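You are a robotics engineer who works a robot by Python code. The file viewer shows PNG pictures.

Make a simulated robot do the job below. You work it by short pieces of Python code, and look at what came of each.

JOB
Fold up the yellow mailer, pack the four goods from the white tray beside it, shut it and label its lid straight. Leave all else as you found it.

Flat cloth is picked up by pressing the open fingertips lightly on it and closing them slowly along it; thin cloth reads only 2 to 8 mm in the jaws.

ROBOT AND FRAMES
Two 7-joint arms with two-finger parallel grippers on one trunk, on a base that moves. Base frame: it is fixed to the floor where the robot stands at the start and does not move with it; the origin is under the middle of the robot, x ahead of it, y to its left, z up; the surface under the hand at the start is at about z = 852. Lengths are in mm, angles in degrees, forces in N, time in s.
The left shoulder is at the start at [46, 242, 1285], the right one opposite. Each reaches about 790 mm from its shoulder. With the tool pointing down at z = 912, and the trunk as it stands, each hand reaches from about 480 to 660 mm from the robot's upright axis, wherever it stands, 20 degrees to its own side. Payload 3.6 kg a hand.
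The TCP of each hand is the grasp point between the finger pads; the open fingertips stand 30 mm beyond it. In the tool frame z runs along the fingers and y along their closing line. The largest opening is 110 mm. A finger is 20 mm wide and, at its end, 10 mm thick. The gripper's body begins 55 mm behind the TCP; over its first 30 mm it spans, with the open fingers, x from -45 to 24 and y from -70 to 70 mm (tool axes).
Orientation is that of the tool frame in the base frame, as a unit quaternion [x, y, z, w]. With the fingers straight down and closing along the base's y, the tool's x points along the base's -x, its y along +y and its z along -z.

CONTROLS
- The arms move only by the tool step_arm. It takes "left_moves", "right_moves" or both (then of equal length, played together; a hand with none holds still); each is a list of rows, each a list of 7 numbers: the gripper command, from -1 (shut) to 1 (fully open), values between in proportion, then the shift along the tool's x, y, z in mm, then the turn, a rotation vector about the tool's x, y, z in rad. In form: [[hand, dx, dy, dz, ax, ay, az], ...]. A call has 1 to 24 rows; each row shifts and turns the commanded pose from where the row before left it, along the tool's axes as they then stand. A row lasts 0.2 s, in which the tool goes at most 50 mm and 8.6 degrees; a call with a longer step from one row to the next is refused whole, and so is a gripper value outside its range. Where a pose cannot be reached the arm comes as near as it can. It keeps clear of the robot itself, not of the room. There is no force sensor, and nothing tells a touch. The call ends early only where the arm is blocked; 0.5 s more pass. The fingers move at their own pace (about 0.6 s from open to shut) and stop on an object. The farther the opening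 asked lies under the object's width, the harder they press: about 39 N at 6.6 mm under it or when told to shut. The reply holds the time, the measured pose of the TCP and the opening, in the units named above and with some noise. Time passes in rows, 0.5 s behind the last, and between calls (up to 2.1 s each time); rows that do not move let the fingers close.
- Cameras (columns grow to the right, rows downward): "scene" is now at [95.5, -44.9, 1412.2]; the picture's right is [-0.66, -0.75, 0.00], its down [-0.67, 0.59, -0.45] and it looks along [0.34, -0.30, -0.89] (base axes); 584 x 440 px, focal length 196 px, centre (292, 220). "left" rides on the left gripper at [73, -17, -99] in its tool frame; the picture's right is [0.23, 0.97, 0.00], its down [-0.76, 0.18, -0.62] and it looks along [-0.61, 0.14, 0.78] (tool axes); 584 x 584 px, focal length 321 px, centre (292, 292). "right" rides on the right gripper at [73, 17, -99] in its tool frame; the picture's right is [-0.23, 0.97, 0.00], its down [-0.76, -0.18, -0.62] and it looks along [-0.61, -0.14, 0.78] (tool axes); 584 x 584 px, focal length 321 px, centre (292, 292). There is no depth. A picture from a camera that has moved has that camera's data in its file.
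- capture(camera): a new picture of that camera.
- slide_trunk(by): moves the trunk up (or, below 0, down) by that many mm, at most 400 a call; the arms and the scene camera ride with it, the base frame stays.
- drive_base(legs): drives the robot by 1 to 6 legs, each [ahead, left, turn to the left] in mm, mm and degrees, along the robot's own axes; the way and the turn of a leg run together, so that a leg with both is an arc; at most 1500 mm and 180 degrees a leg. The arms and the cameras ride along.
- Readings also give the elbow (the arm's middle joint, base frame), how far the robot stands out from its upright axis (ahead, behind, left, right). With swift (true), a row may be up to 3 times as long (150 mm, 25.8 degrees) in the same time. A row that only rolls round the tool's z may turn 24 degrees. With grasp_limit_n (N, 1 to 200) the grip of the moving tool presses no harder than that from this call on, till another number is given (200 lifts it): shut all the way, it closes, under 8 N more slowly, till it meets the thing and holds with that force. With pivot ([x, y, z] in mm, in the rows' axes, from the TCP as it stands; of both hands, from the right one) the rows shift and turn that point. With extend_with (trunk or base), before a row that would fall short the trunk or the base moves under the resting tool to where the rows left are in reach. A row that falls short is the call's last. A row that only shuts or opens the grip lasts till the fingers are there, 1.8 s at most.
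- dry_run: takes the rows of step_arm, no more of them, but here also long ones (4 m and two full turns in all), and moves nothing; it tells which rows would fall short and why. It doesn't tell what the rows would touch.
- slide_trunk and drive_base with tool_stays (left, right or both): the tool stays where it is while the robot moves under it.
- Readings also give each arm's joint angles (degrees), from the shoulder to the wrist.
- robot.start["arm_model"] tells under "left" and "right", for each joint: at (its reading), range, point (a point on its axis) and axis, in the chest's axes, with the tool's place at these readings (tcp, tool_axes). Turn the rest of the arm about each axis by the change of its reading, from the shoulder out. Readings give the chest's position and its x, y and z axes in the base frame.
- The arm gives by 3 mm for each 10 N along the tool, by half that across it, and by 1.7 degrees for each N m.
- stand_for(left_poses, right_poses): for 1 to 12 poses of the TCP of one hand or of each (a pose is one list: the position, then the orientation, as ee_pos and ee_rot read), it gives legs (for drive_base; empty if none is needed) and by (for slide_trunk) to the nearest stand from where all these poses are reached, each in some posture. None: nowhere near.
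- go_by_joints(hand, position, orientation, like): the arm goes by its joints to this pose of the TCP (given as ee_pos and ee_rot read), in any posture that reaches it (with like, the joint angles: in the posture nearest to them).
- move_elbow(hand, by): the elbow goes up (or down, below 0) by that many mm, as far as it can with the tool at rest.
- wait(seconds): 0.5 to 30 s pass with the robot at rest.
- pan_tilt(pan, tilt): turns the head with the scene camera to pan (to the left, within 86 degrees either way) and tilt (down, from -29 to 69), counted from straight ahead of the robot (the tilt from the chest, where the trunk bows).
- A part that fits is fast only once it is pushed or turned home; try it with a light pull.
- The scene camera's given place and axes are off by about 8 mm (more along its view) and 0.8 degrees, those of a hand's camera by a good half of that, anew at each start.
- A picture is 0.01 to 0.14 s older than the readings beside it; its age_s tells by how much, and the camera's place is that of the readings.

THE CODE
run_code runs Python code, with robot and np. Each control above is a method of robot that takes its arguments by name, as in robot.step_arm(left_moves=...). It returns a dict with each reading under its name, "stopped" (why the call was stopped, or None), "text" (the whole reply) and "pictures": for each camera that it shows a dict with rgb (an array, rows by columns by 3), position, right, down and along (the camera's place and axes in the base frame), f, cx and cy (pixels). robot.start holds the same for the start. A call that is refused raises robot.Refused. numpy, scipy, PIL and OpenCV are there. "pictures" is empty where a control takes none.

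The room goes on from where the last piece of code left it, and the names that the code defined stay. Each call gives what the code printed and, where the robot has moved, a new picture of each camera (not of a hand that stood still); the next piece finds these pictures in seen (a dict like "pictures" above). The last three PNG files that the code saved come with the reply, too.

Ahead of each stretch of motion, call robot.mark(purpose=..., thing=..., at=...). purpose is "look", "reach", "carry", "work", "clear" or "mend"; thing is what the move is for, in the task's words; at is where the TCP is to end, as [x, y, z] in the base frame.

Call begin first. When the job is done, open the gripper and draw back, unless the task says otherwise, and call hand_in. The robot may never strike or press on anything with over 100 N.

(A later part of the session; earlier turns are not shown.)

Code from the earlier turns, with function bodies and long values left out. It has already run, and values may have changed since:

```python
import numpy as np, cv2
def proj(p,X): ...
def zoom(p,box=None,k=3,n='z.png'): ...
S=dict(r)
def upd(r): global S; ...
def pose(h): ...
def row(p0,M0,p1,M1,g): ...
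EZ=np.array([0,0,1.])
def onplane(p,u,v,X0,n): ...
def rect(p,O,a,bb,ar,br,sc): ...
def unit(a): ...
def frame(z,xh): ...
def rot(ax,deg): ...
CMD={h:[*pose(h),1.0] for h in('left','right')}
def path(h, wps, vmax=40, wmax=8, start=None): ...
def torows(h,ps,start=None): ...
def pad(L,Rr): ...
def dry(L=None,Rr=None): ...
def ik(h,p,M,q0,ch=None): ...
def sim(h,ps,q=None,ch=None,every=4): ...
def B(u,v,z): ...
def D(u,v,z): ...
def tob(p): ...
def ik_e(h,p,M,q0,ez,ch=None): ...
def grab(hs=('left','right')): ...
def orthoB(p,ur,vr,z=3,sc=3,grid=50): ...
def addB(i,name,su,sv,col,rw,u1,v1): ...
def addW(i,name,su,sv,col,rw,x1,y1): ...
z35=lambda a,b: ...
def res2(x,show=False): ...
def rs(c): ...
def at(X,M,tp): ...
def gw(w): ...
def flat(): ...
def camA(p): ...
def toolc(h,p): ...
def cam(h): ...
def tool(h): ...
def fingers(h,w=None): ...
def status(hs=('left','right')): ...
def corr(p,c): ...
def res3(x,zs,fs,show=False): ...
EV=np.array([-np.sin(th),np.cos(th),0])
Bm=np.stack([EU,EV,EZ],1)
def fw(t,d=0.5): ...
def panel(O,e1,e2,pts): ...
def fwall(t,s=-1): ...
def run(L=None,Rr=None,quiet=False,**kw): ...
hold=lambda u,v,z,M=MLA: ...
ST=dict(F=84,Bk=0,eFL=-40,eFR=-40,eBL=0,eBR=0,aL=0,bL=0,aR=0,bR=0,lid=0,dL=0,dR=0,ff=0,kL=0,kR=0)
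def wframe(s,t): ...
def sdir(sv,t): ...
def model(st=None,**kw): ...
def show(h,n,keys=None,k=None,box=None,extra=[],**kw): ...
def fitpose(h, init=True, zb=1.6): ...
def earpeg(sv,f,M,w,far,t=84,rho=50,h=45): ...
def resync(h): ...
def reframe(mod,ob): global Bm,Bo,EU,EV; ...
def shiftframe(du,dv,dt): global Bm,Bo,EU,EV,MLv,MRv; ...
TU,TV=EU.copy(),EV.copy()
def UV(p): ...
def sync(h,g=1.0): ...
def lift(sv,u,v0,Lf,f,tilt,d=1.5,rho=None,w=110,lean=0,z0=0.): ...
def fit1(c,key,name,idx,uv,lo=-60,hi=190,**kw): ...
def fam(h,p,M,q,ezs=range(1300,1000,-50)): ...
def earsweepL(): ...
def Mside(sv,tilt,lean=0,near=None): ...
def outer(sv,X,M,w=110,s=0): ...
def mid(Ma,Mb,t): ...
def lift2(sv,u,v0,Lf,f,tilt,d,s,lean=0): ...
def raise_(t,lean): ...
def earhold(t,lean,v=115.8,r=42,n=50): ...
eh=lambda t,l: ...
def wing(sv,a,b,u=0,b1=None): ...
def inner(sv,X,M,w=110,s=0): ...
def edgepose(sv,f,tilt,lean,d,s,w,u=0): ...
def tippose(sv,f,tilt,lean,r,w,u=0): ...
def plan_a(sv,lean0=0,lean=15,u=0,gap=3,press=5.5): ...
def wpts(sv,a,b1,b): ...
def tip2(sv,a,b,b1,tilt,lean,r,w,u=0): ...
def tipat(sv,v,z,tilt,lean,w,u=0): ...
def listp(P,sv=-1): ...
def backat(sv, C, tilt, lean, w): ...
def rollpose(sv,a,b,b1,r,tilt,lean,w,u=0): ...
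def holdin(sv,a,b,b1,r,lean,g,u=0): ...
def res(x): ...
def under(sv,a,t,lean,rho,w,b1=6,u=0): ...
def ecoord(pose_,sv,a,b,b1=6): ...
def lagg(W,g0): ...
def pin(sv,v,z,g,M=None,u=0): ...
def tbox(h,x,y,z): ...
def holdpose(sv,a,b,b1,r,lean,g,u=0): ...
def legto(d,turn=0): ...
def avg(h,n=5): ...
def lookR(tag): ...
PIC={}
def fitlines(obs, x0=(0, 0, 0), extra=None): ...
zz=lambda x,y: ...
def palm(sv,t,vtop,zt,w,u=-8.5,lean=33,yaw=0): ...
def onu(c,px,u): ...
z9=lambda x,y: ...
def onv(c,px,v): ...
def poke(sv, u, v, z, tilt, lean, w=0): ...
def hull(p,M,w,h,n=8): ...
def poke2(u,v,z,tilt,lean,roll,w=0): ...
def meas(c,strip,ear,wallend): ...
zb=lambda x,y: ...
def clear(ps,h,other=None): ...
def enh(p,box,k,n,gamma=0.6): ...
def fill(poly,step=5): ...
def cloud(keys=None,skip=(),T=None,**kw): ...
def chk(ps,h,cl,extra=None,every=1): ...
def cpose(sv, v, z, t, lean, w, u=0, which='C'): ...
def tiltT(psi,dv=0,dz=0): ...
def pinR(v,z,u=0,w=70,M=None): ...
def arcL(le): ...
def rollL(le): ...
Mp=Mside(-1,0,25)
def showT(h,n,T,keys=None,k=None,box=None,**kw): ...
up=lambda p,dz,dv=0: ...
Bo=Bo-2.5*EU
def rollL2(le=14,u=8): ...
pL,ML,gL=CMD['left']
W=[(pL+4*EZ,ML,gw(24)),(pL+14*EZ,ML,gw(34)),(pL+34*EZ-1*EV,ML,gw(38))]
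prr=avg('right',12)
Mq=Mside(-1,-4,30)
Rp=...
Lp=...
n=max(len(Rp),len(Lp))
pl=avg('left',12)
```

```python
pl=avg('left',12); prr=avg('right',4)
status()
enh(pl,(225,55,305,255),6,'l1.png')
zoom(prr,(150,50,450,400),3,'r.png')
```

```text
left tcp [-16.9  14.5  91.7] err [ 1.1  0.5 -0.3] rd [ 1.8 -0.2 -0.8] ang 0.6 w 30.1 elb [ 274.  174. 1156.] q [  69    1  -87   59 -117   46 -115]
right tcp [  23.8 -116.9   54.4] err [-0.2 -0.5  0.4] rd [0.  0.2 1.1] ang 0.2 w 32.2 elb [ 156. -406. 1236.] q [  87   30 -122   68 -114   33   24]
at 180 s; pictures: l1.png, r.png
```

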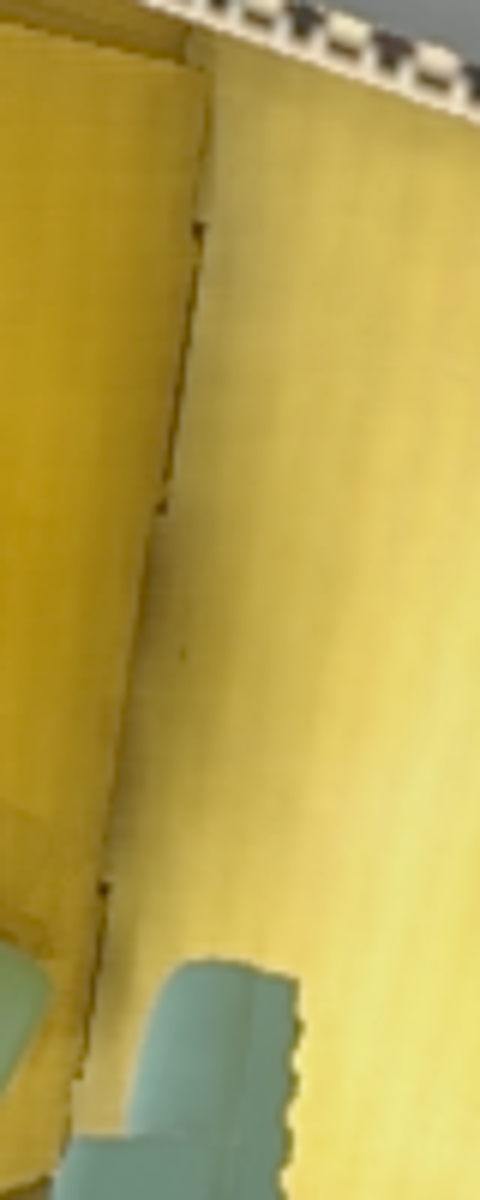

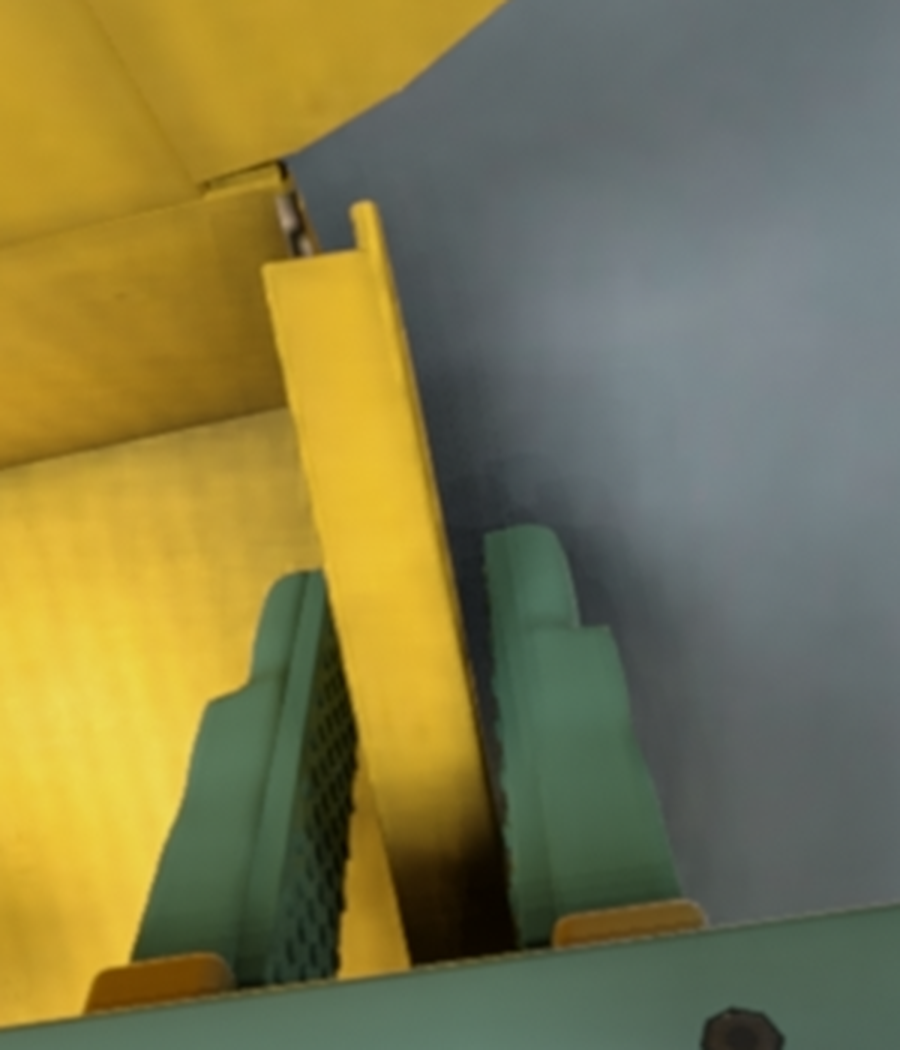

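```python
pr,Mr,_=CMD['right']
g=gw(17.4)
W=[(pr,Mr,g)]+[(B(24,-116.5,z),Mr,g) for z in (47,41,35,30)]
robot.mark(purpose="work",thing="right wall of the mailer: press the tabs home",at=[float(x) for x in B(24,-116.5,43)])
run(Rr=W,grasp_limit_n=200)
pl=avg('left',12); prr=avg('right',4)
enh(pl,(225,55,305,255),6,'l1.png')
enh(pl,(130,5,290,165),6,'l2.png')
```

```text
right tcp [  22.9 -113.8   43.1] err [-1.1  2.7 13.1] rd [-2.3  2.6 11.7] ang 2.5 w 17.0 elb [ 163. -397. 1229.] q [  86   28 -124   64 -107   33   19]
at 181 s; pictures: scene, right, l1.png, l2.png
```

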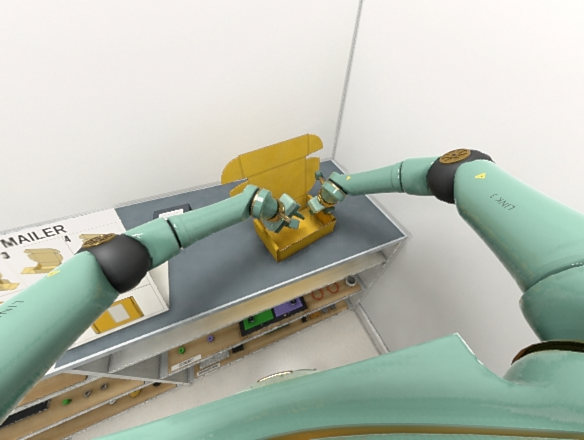

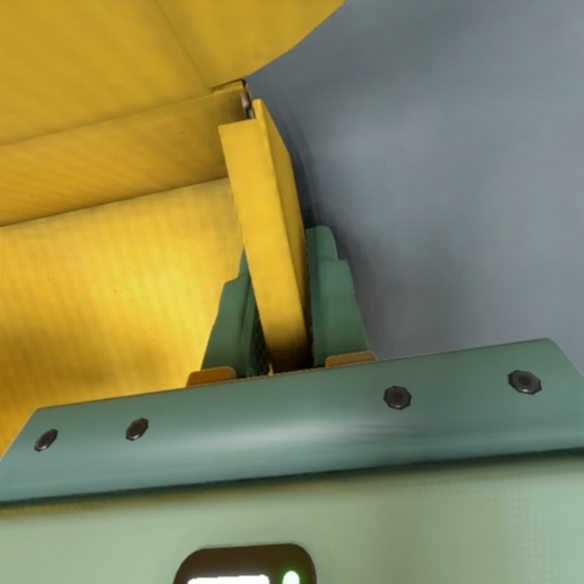

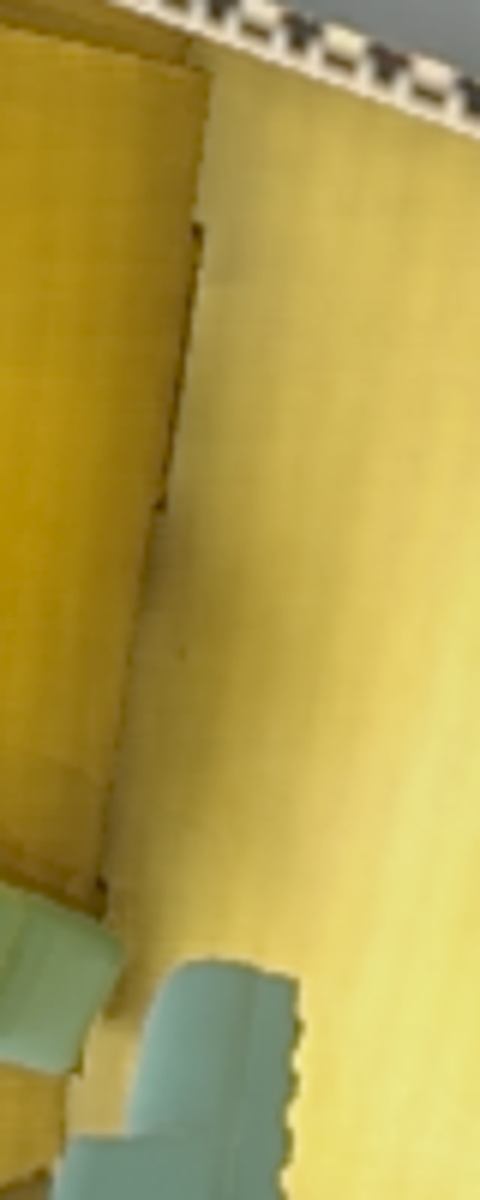

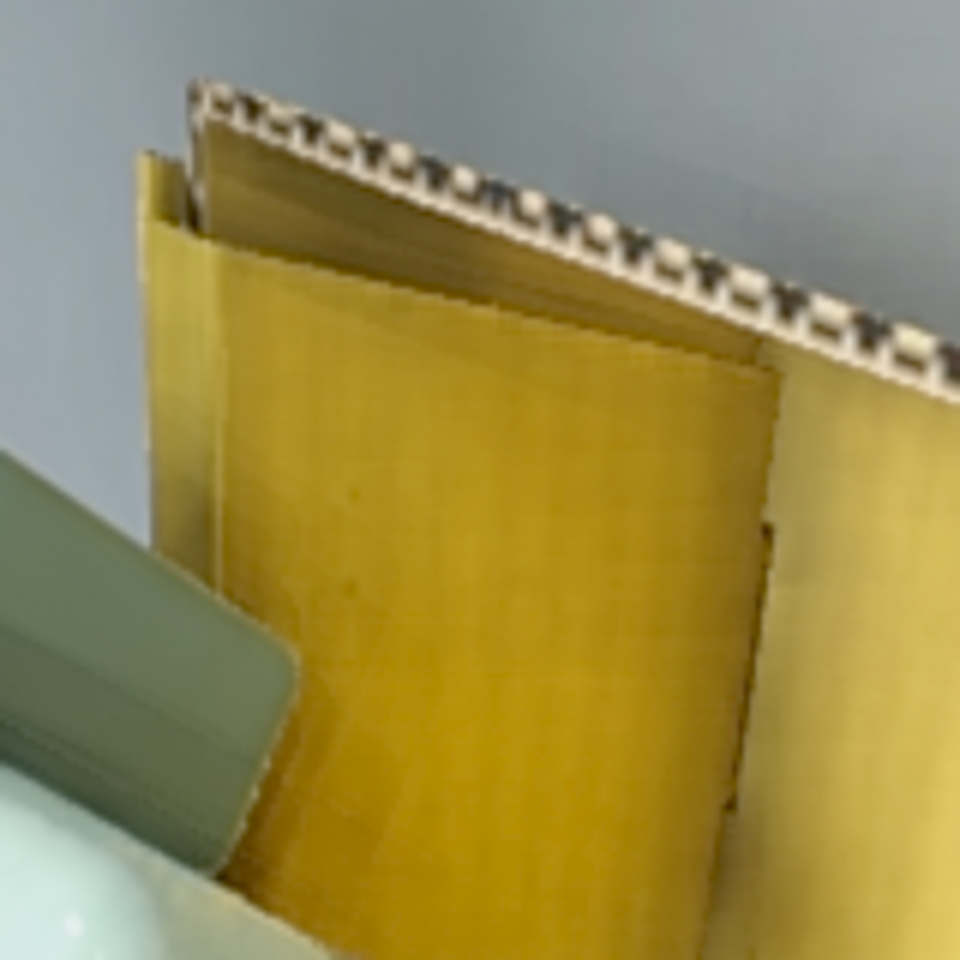

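```python
W=[(B(24.5,-118.5,30),Mr,gw(17.4)),(B(25,-119.5,27),Mr,gw(21)),(B(25,-119.5,25),Mr,gw(21))]
run(Rr=W)
pl=avg('left',12); prr=avg('right',4)
enh(pl,(225,55,305,255),6,'l1.png')
enh(pl,(130,5,290,165),6,'l2.png')
```

```text
right tcp [  22.5 -113.3   41. ] err [-2.5  6.2 16. ] rd [-2.4  5.9 16.2] ang 2.7 w 21.4 elb [ 162. -390. 1224.] q [  86   27 -124   63 -106   33   18]
at 182 s; pictures: scene, right, l1.png, l2.png
```

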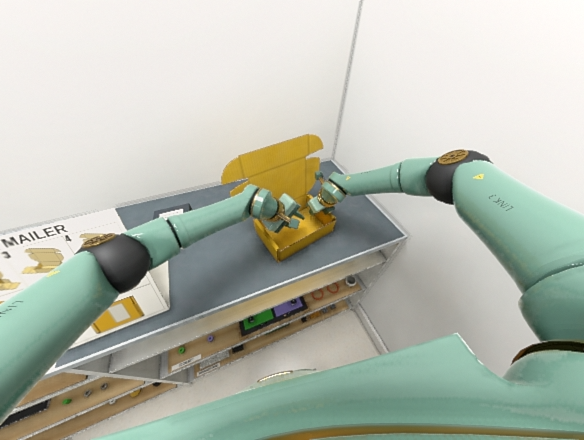

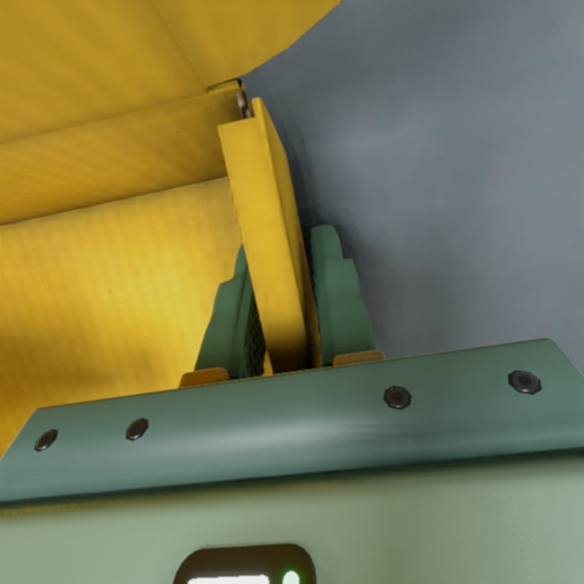

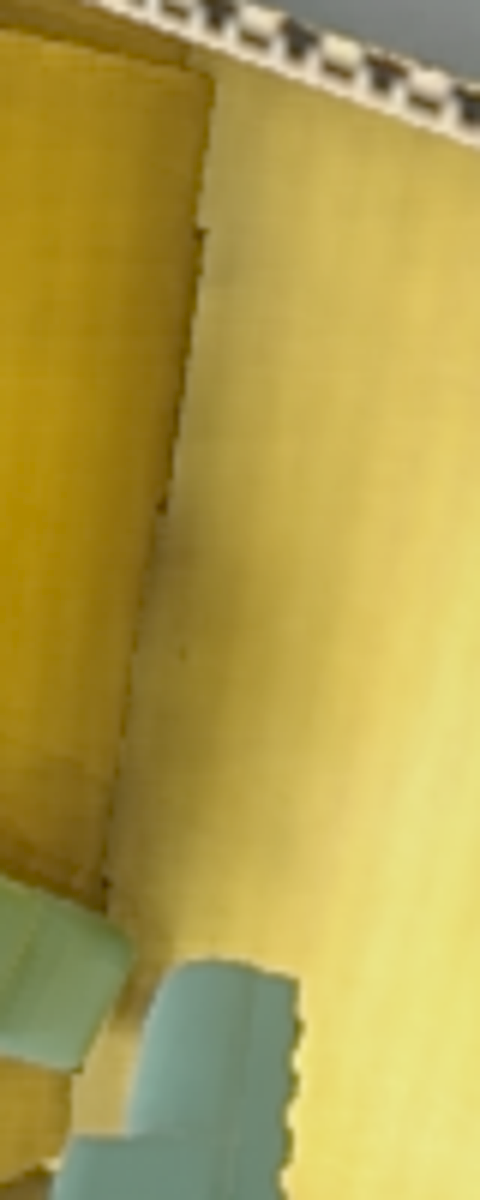

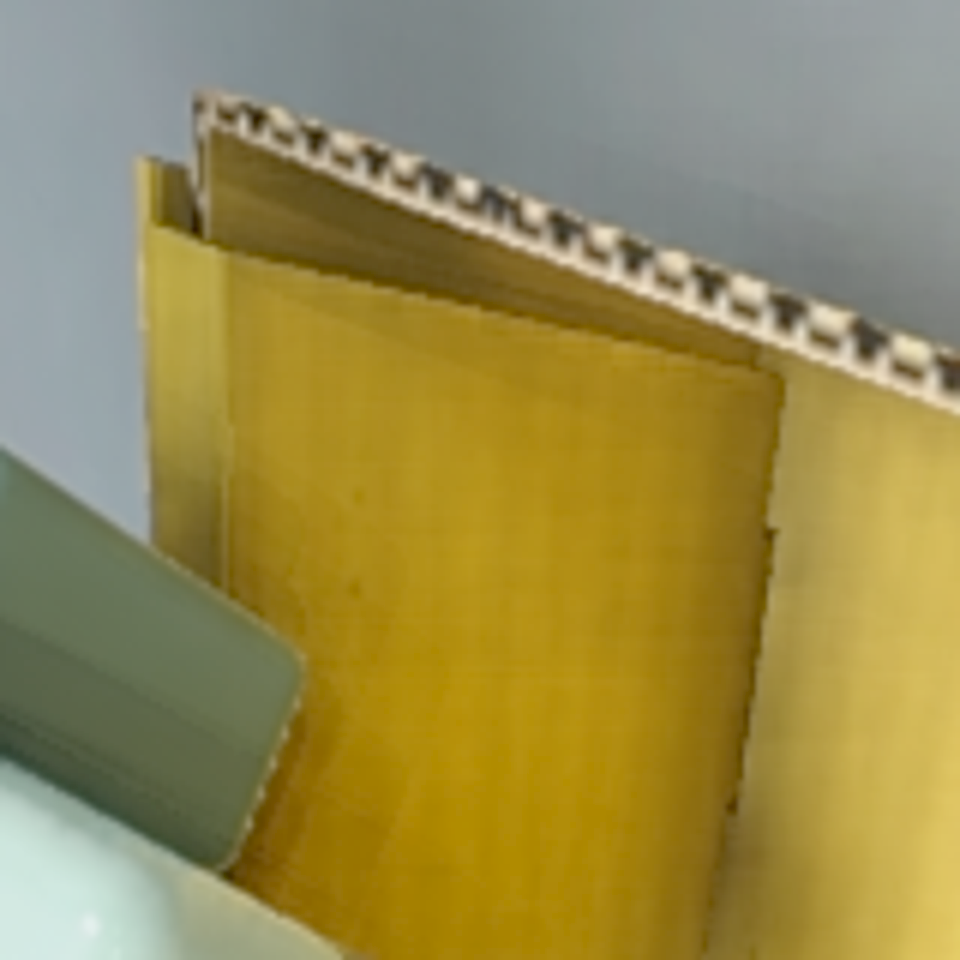

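```python
W=[(B(24.5,-118.5,33),Mr,gw(30)),(B(24,-117,46),Mr,gw(36)),(B(22,-116.5,70),Mr,gw(38))]
robot.mark(purpose="clear",thing="right wall of the mailer",at=[float(x) for x in W[-1][0]])
run(Rr=W)
pl=avg('left',12); prr=avg('right',4)
enh(pl,(225,55,305,255),6,'l1.png')
enh(pl,(130,5,290,165),6,'l2.png')
```

```text
right tcp [  21.5 -116.3   71. ] err [-0.5  0.2  1. ] rd [-0.8 -0.6  0.9] ang 0.3 w 38.1 elb [ 156. -409. 1249.] q [  90   31 -124   71 -114   34   26]
at 183 s; pictures: scene, right, l1.png, l2.png
```

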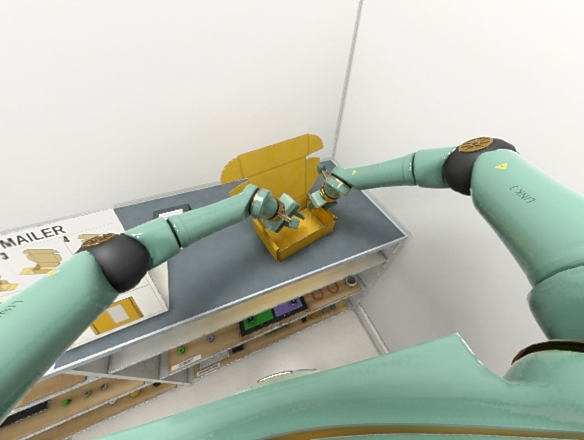

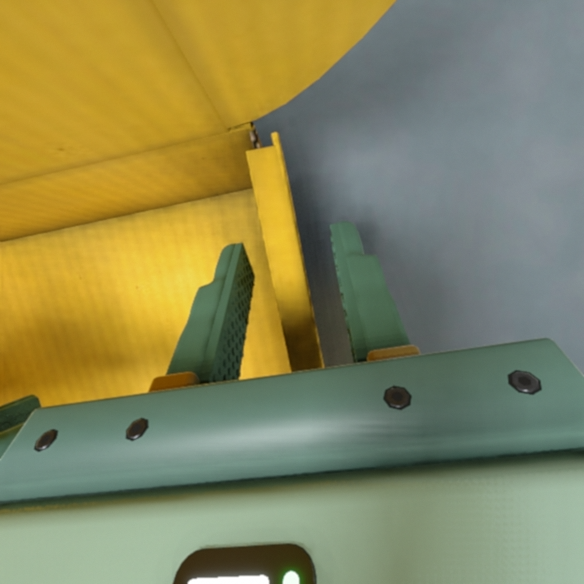

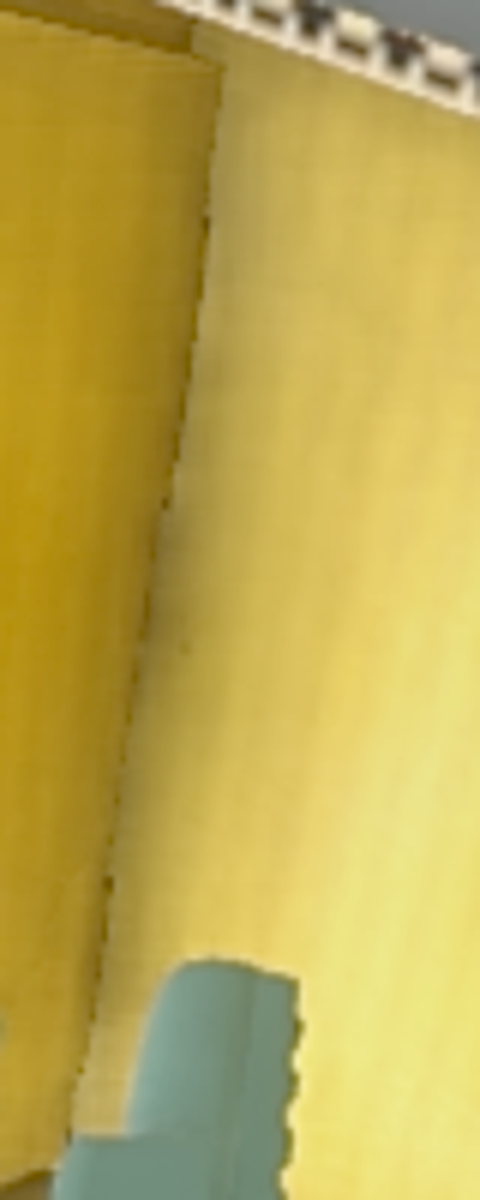

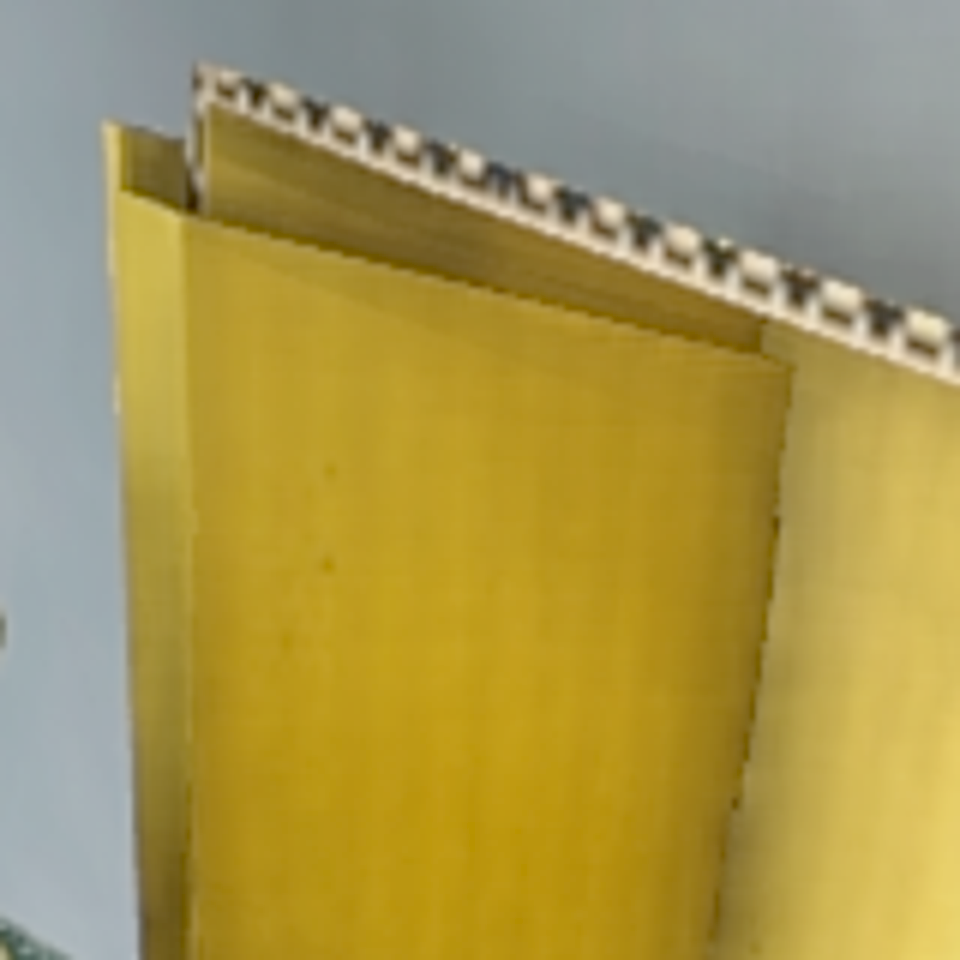

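```python
ST.update(F=85,Bk=85,aR=89,aL=89)
print(list(PIC.keys()) if isinstance(PIC,dict) else type(PIC))
for k,p in robot.start['pictures'].items():
    print(k,p['position'])
zoom(robot.start['pictures']['scene'],None,2.5,'s0.png')
print({k:S[k] for k in S if k in('trunk travel left (down, up)','robot x, y, heading','stands out','chest position','head pan, tilt')})
print(np.round(TU,3),np.round(TV,3),np.round(Bo,1),np.round(Bm,3))
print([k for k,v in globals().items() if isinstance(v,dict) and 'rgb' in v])
```

```text
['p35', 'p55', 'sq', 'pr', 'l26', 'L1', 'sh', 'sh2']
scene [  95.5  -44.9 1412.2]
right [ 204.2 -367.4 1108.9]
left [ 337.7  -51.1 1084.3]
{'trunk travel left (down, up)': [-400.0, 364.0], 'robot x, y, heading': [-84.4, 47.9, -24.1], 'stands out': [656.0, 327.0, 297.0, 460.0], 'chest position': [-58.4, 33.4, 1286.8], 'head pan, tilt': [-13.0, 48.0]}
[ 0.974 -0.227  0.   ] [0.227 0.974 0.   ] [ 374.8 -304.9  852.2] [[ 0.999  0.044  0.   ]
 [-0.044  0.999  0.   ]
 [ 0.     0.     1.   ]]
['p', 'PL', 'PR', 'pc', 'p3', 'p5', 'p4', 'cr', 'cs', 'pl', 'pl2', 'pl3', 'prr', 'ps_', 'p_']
at 183 s; pictures: s0.png
```

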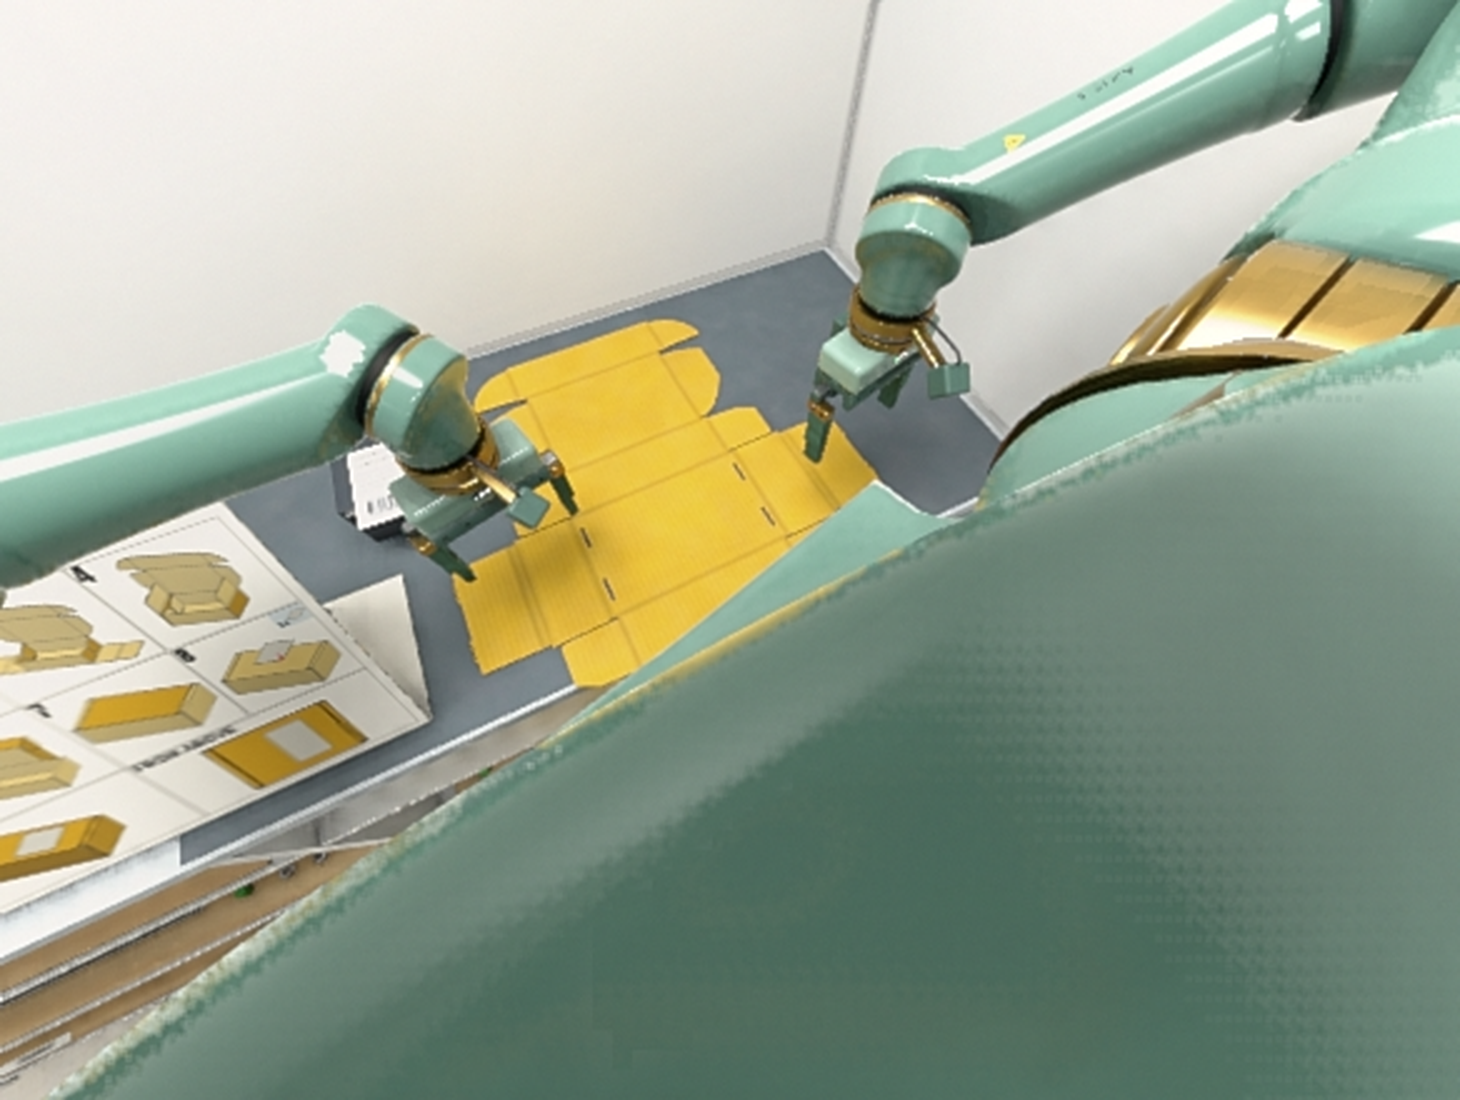

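```python
for k in PIC: print(k,PIC[k]['rgb'].shape,np.round(PIC[k]['position']),np.round(PIC[k]['along'],2))
zoom(PIC['p55'],None,2.5,'a.png'); zoom(PIC['sh'],None,2.5,'b.png'); zoom(PIC['L1'],None,2.2,'c.png')
```

```text
p35 (584, 584, 3) [ 367. -336. 1021.] [-0.08  0.15 -0.99]
p55 (584, 584, 3) [ 371. -313. 1020.] [-0.12 -0.05 -0.99]
sq (584, 584, 3) [ 369. -313. 1027.] [-0.09 -0.05 -0.99]
pr (584, 584, 3) [ 369. -313. 1021.] [-0.09 -0.04 -1.  ]
l26 (584, 584, 3) [ 389. -318. 1013.] [-0.19 -0.02 -0.98]
L1 (584, 584, 3) [ 302. -136. 1048.] [ 0.52 -0.48 -0.71]
sh (584, 584, 3) [ 409. -317. 1025.] [-0.17 -0.03 -0.98]
sh2 (584, 584, 3) [ 411. -318. 1017.] [-0.19 -0.02 -0.98]
at 183 s; pictures: a.png, b.png, c.png
```

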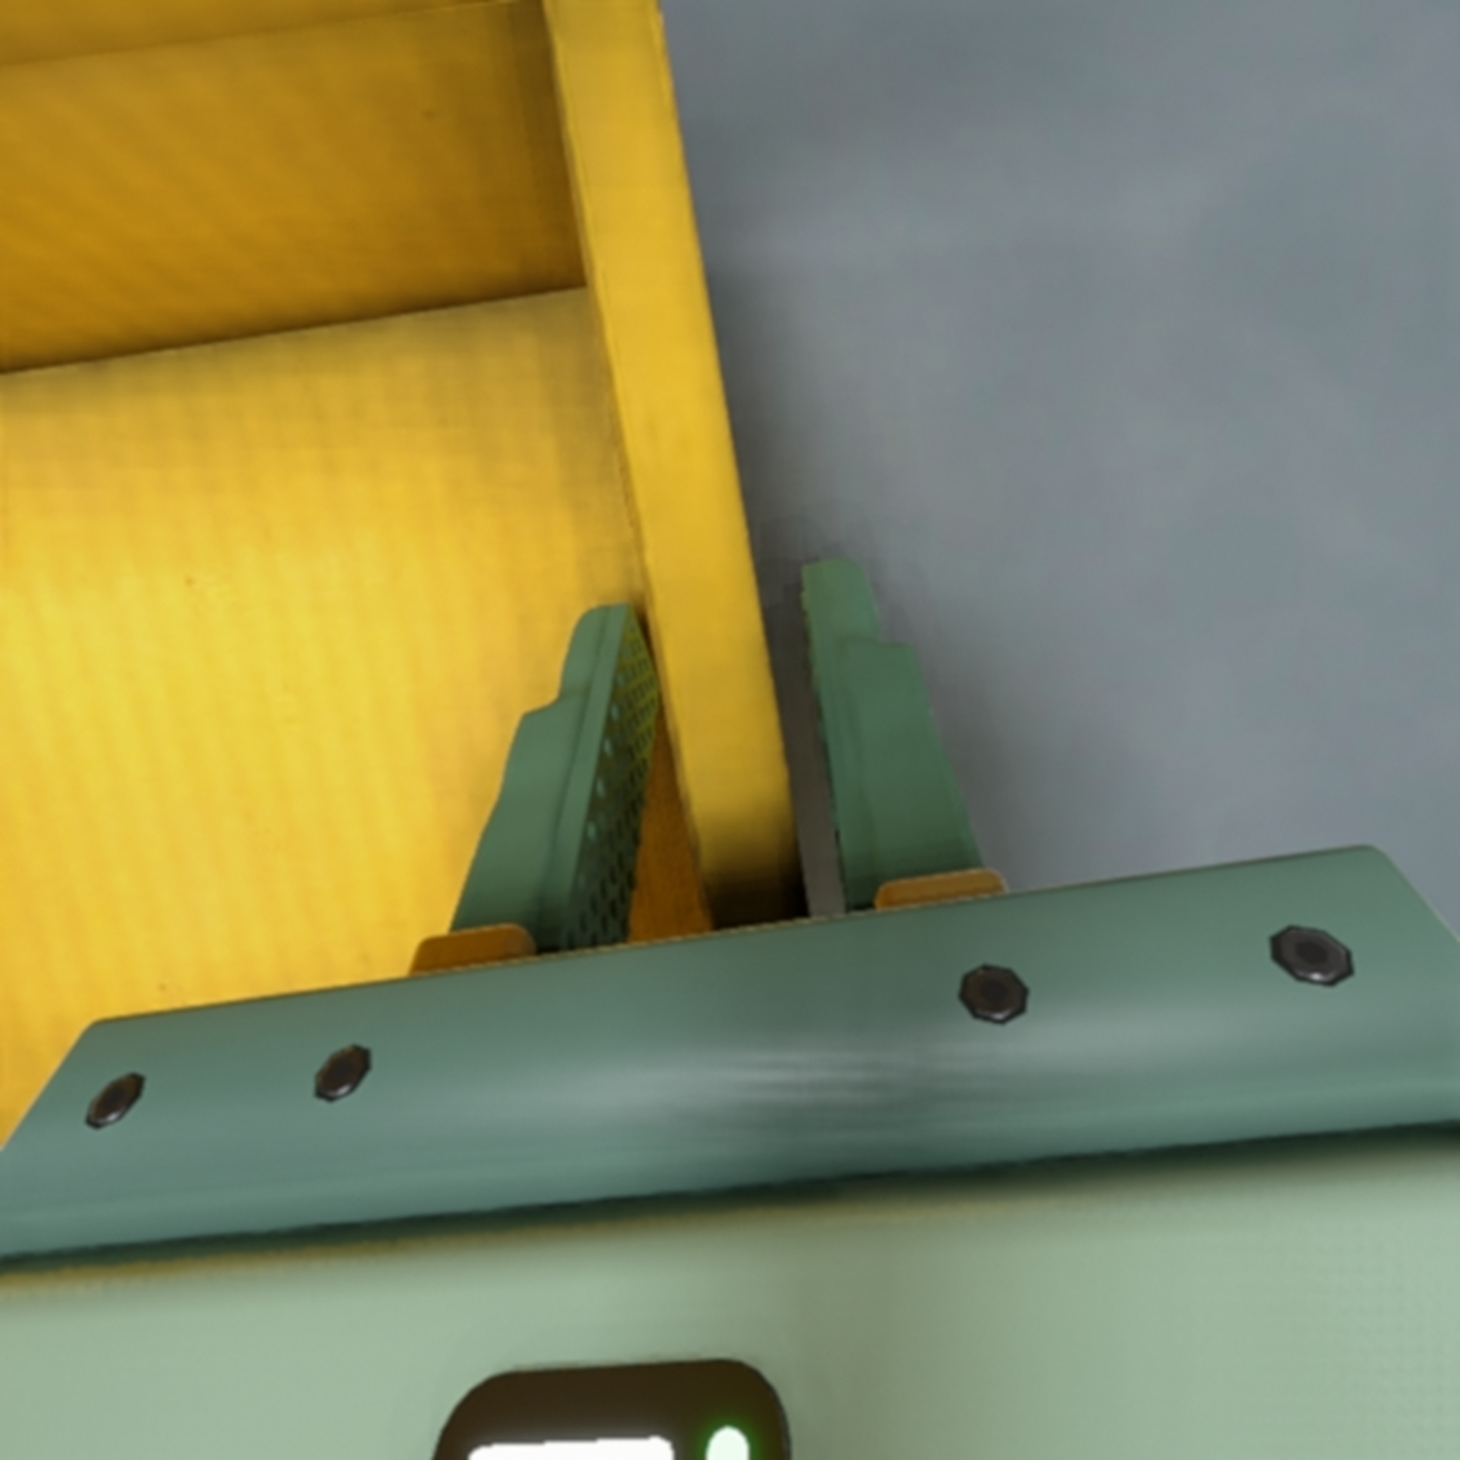

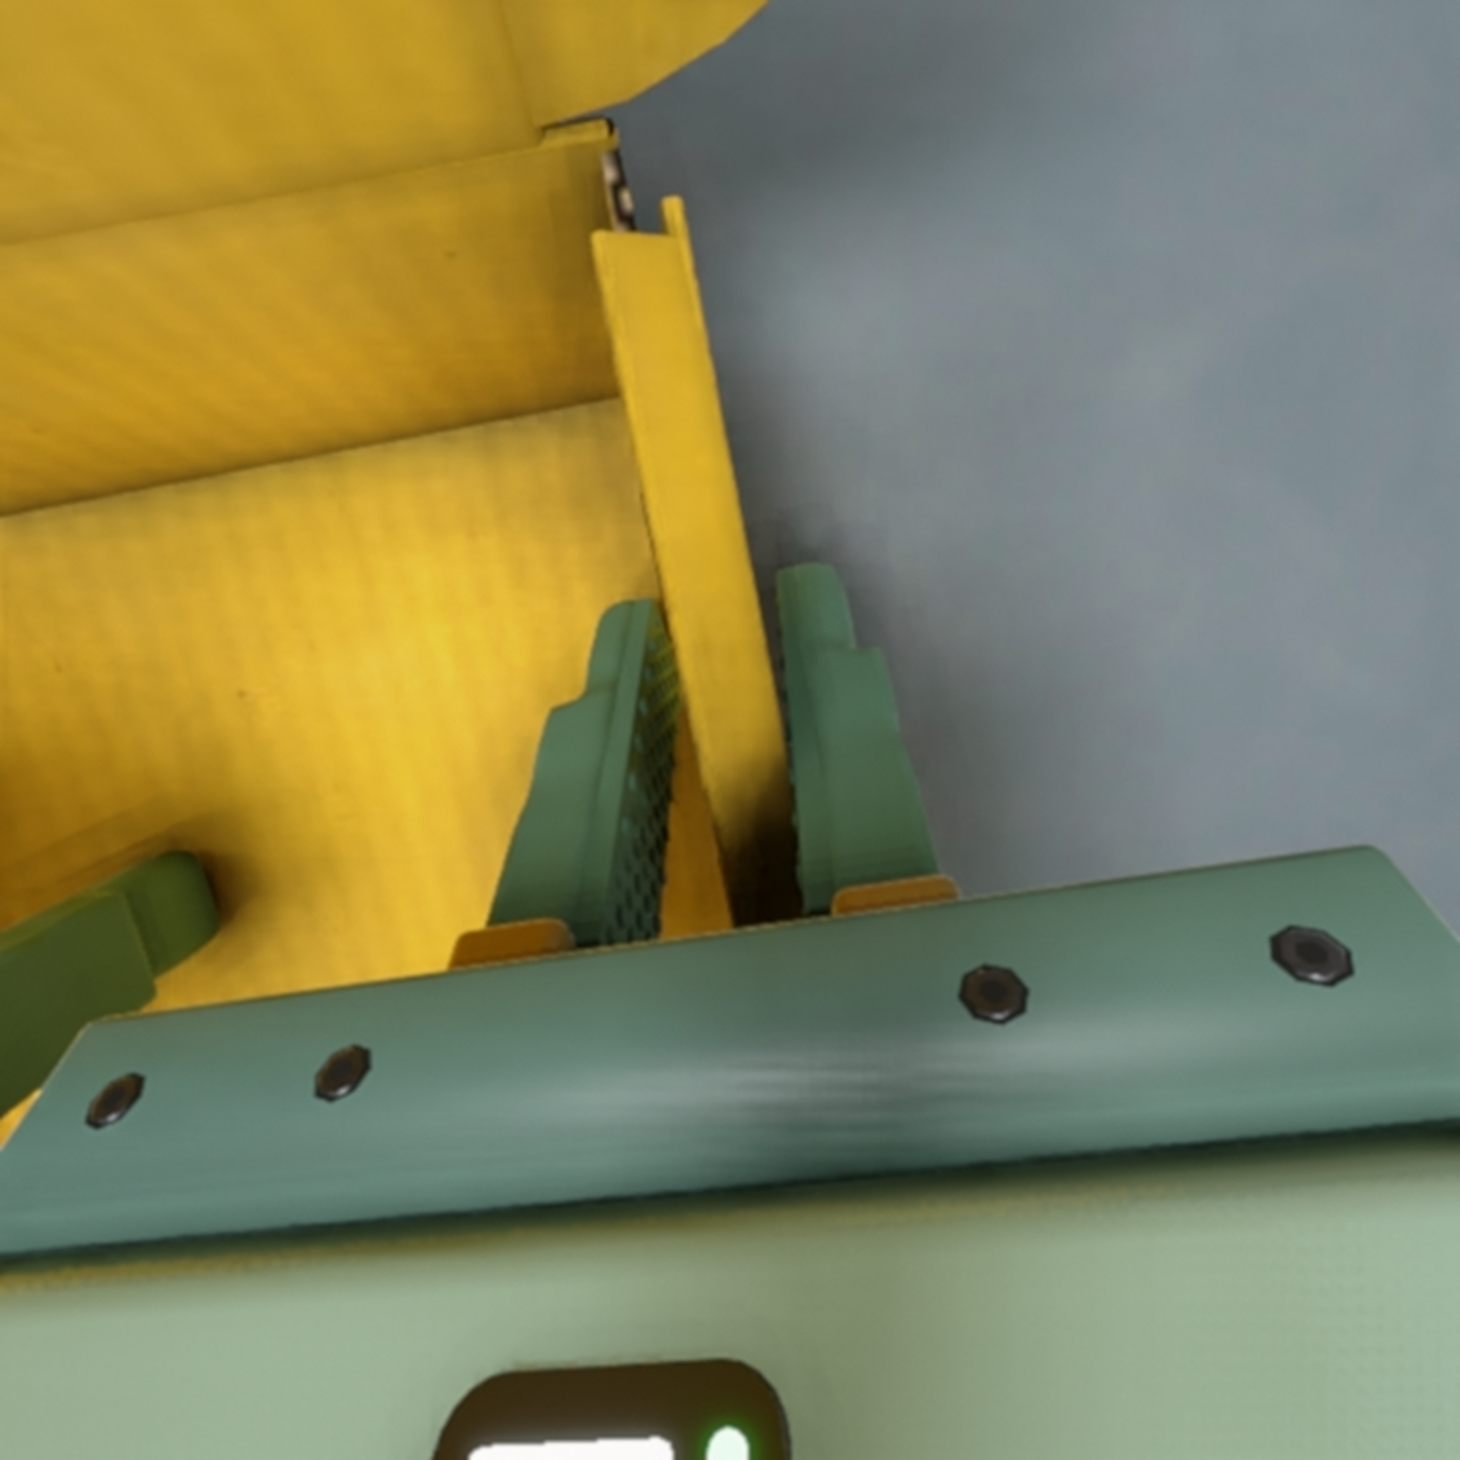

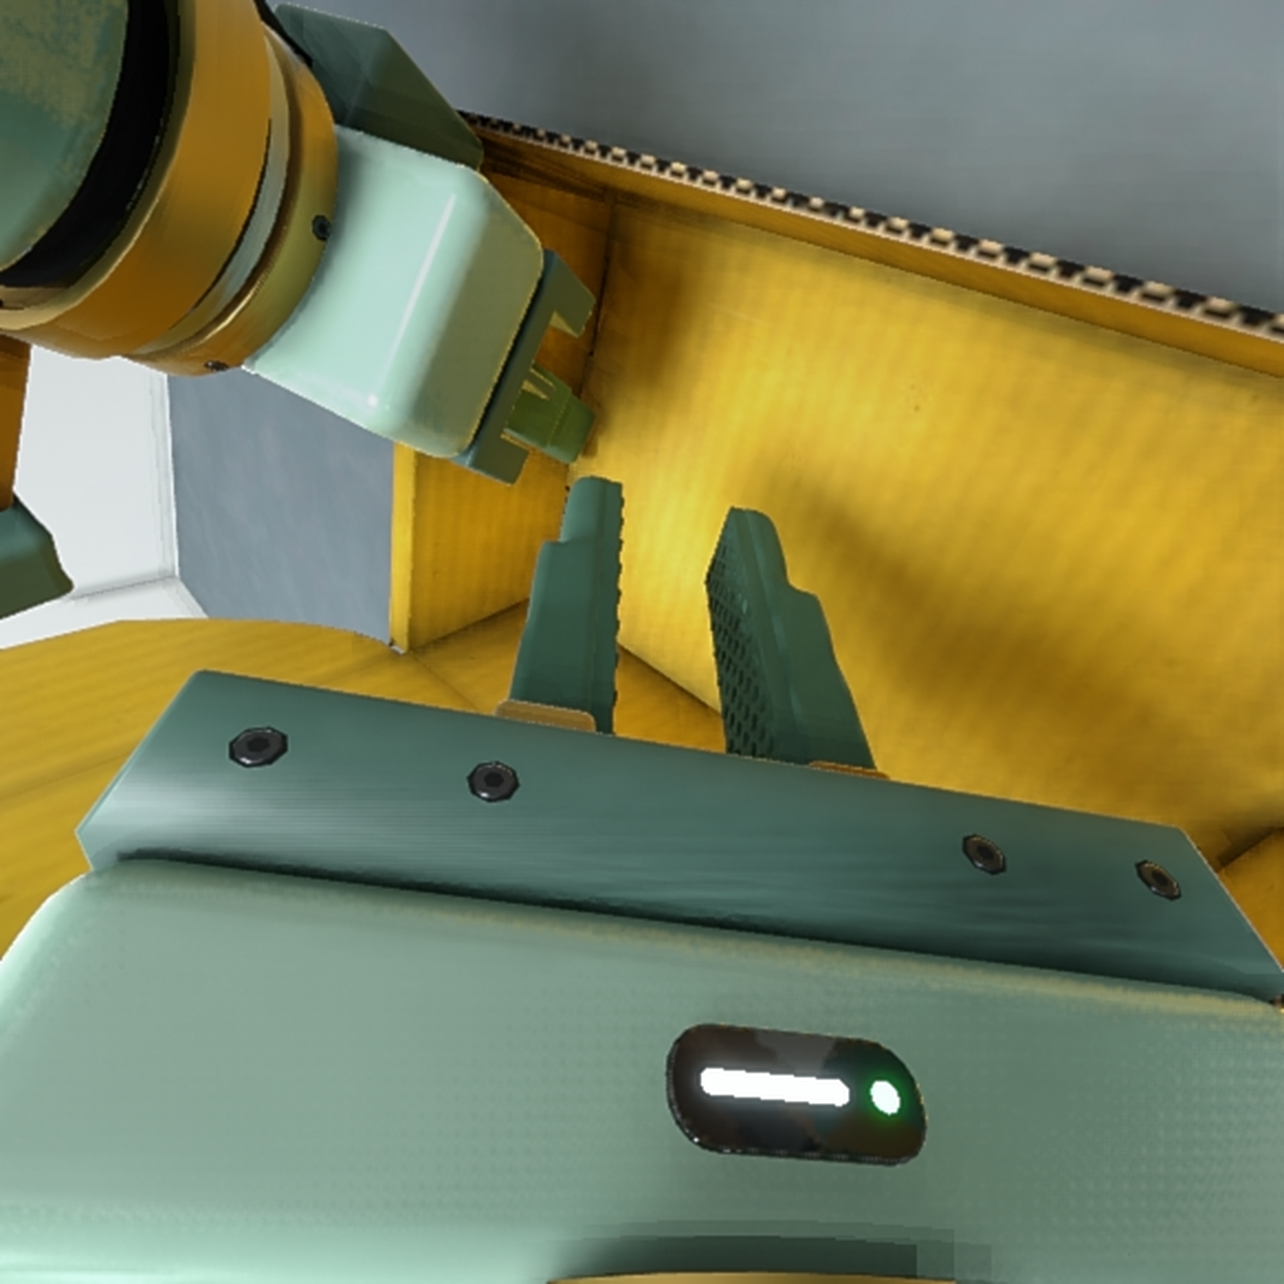

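```python
robot.mark(purpose="clear",thing="mailer: hands up, on the way to the white tray",at=[float(x) for x in CMD['left'][0]+300*EZ])
r=robot.slide_trunk(by=300); upd(r); print(r['text'][:1500])
robot.mark(purpose="look",thing="white tray with the goods",at=[float(x) for x in pose('left')[0]])
r=robot.pan_tilt(pan=38,tilt=45); upd(r)
ps_=avg('scene',6); zoom(ps_,None,2.5,'s.png')
```

```text
clock: 187.5
left_ee_pos: [359.6, -290.5, 1244.3]
left_ee_rot: [0.018, 0.939, -0.342, -0.005]
left_grip_width: 30.1
left_joint angles: [69.0, -3.6, -93.4, 47.6, -100.2, 42.1, -124.6]
left_elbow: [278.2, 95.8, 1471.6]
right_ee_pos: [389.9, -421.5, 1220.8]
right_ee_rot: [0.965, -0.014, 0.257, 0.043]
right_grip_width: 38.1
right_joint angles: [74.2, 30.3, -101.4, 60.9, -119.4, 44.6, 7.9]
right_elbow: [30.2, -417.3, 1503.1]
trunk travel left (down, up): [-700.0, 64.0]
robot x, y, heading: [-84.4, 47.9, -24.1]
stands out: [656.0, 327.0, 298.0, 445.0]
chest position: [-80.9, 44.8, 1586.4]
chest axes: [[0.9135, -0.4067, -0.0019], [0.4067, 0.9135, 0.0003], [0.0016, -0.001, 1.0]]
head pan, tilt: [-13.0, 48.0]
at 189 s; pictures: scene, right, left, s.png
```

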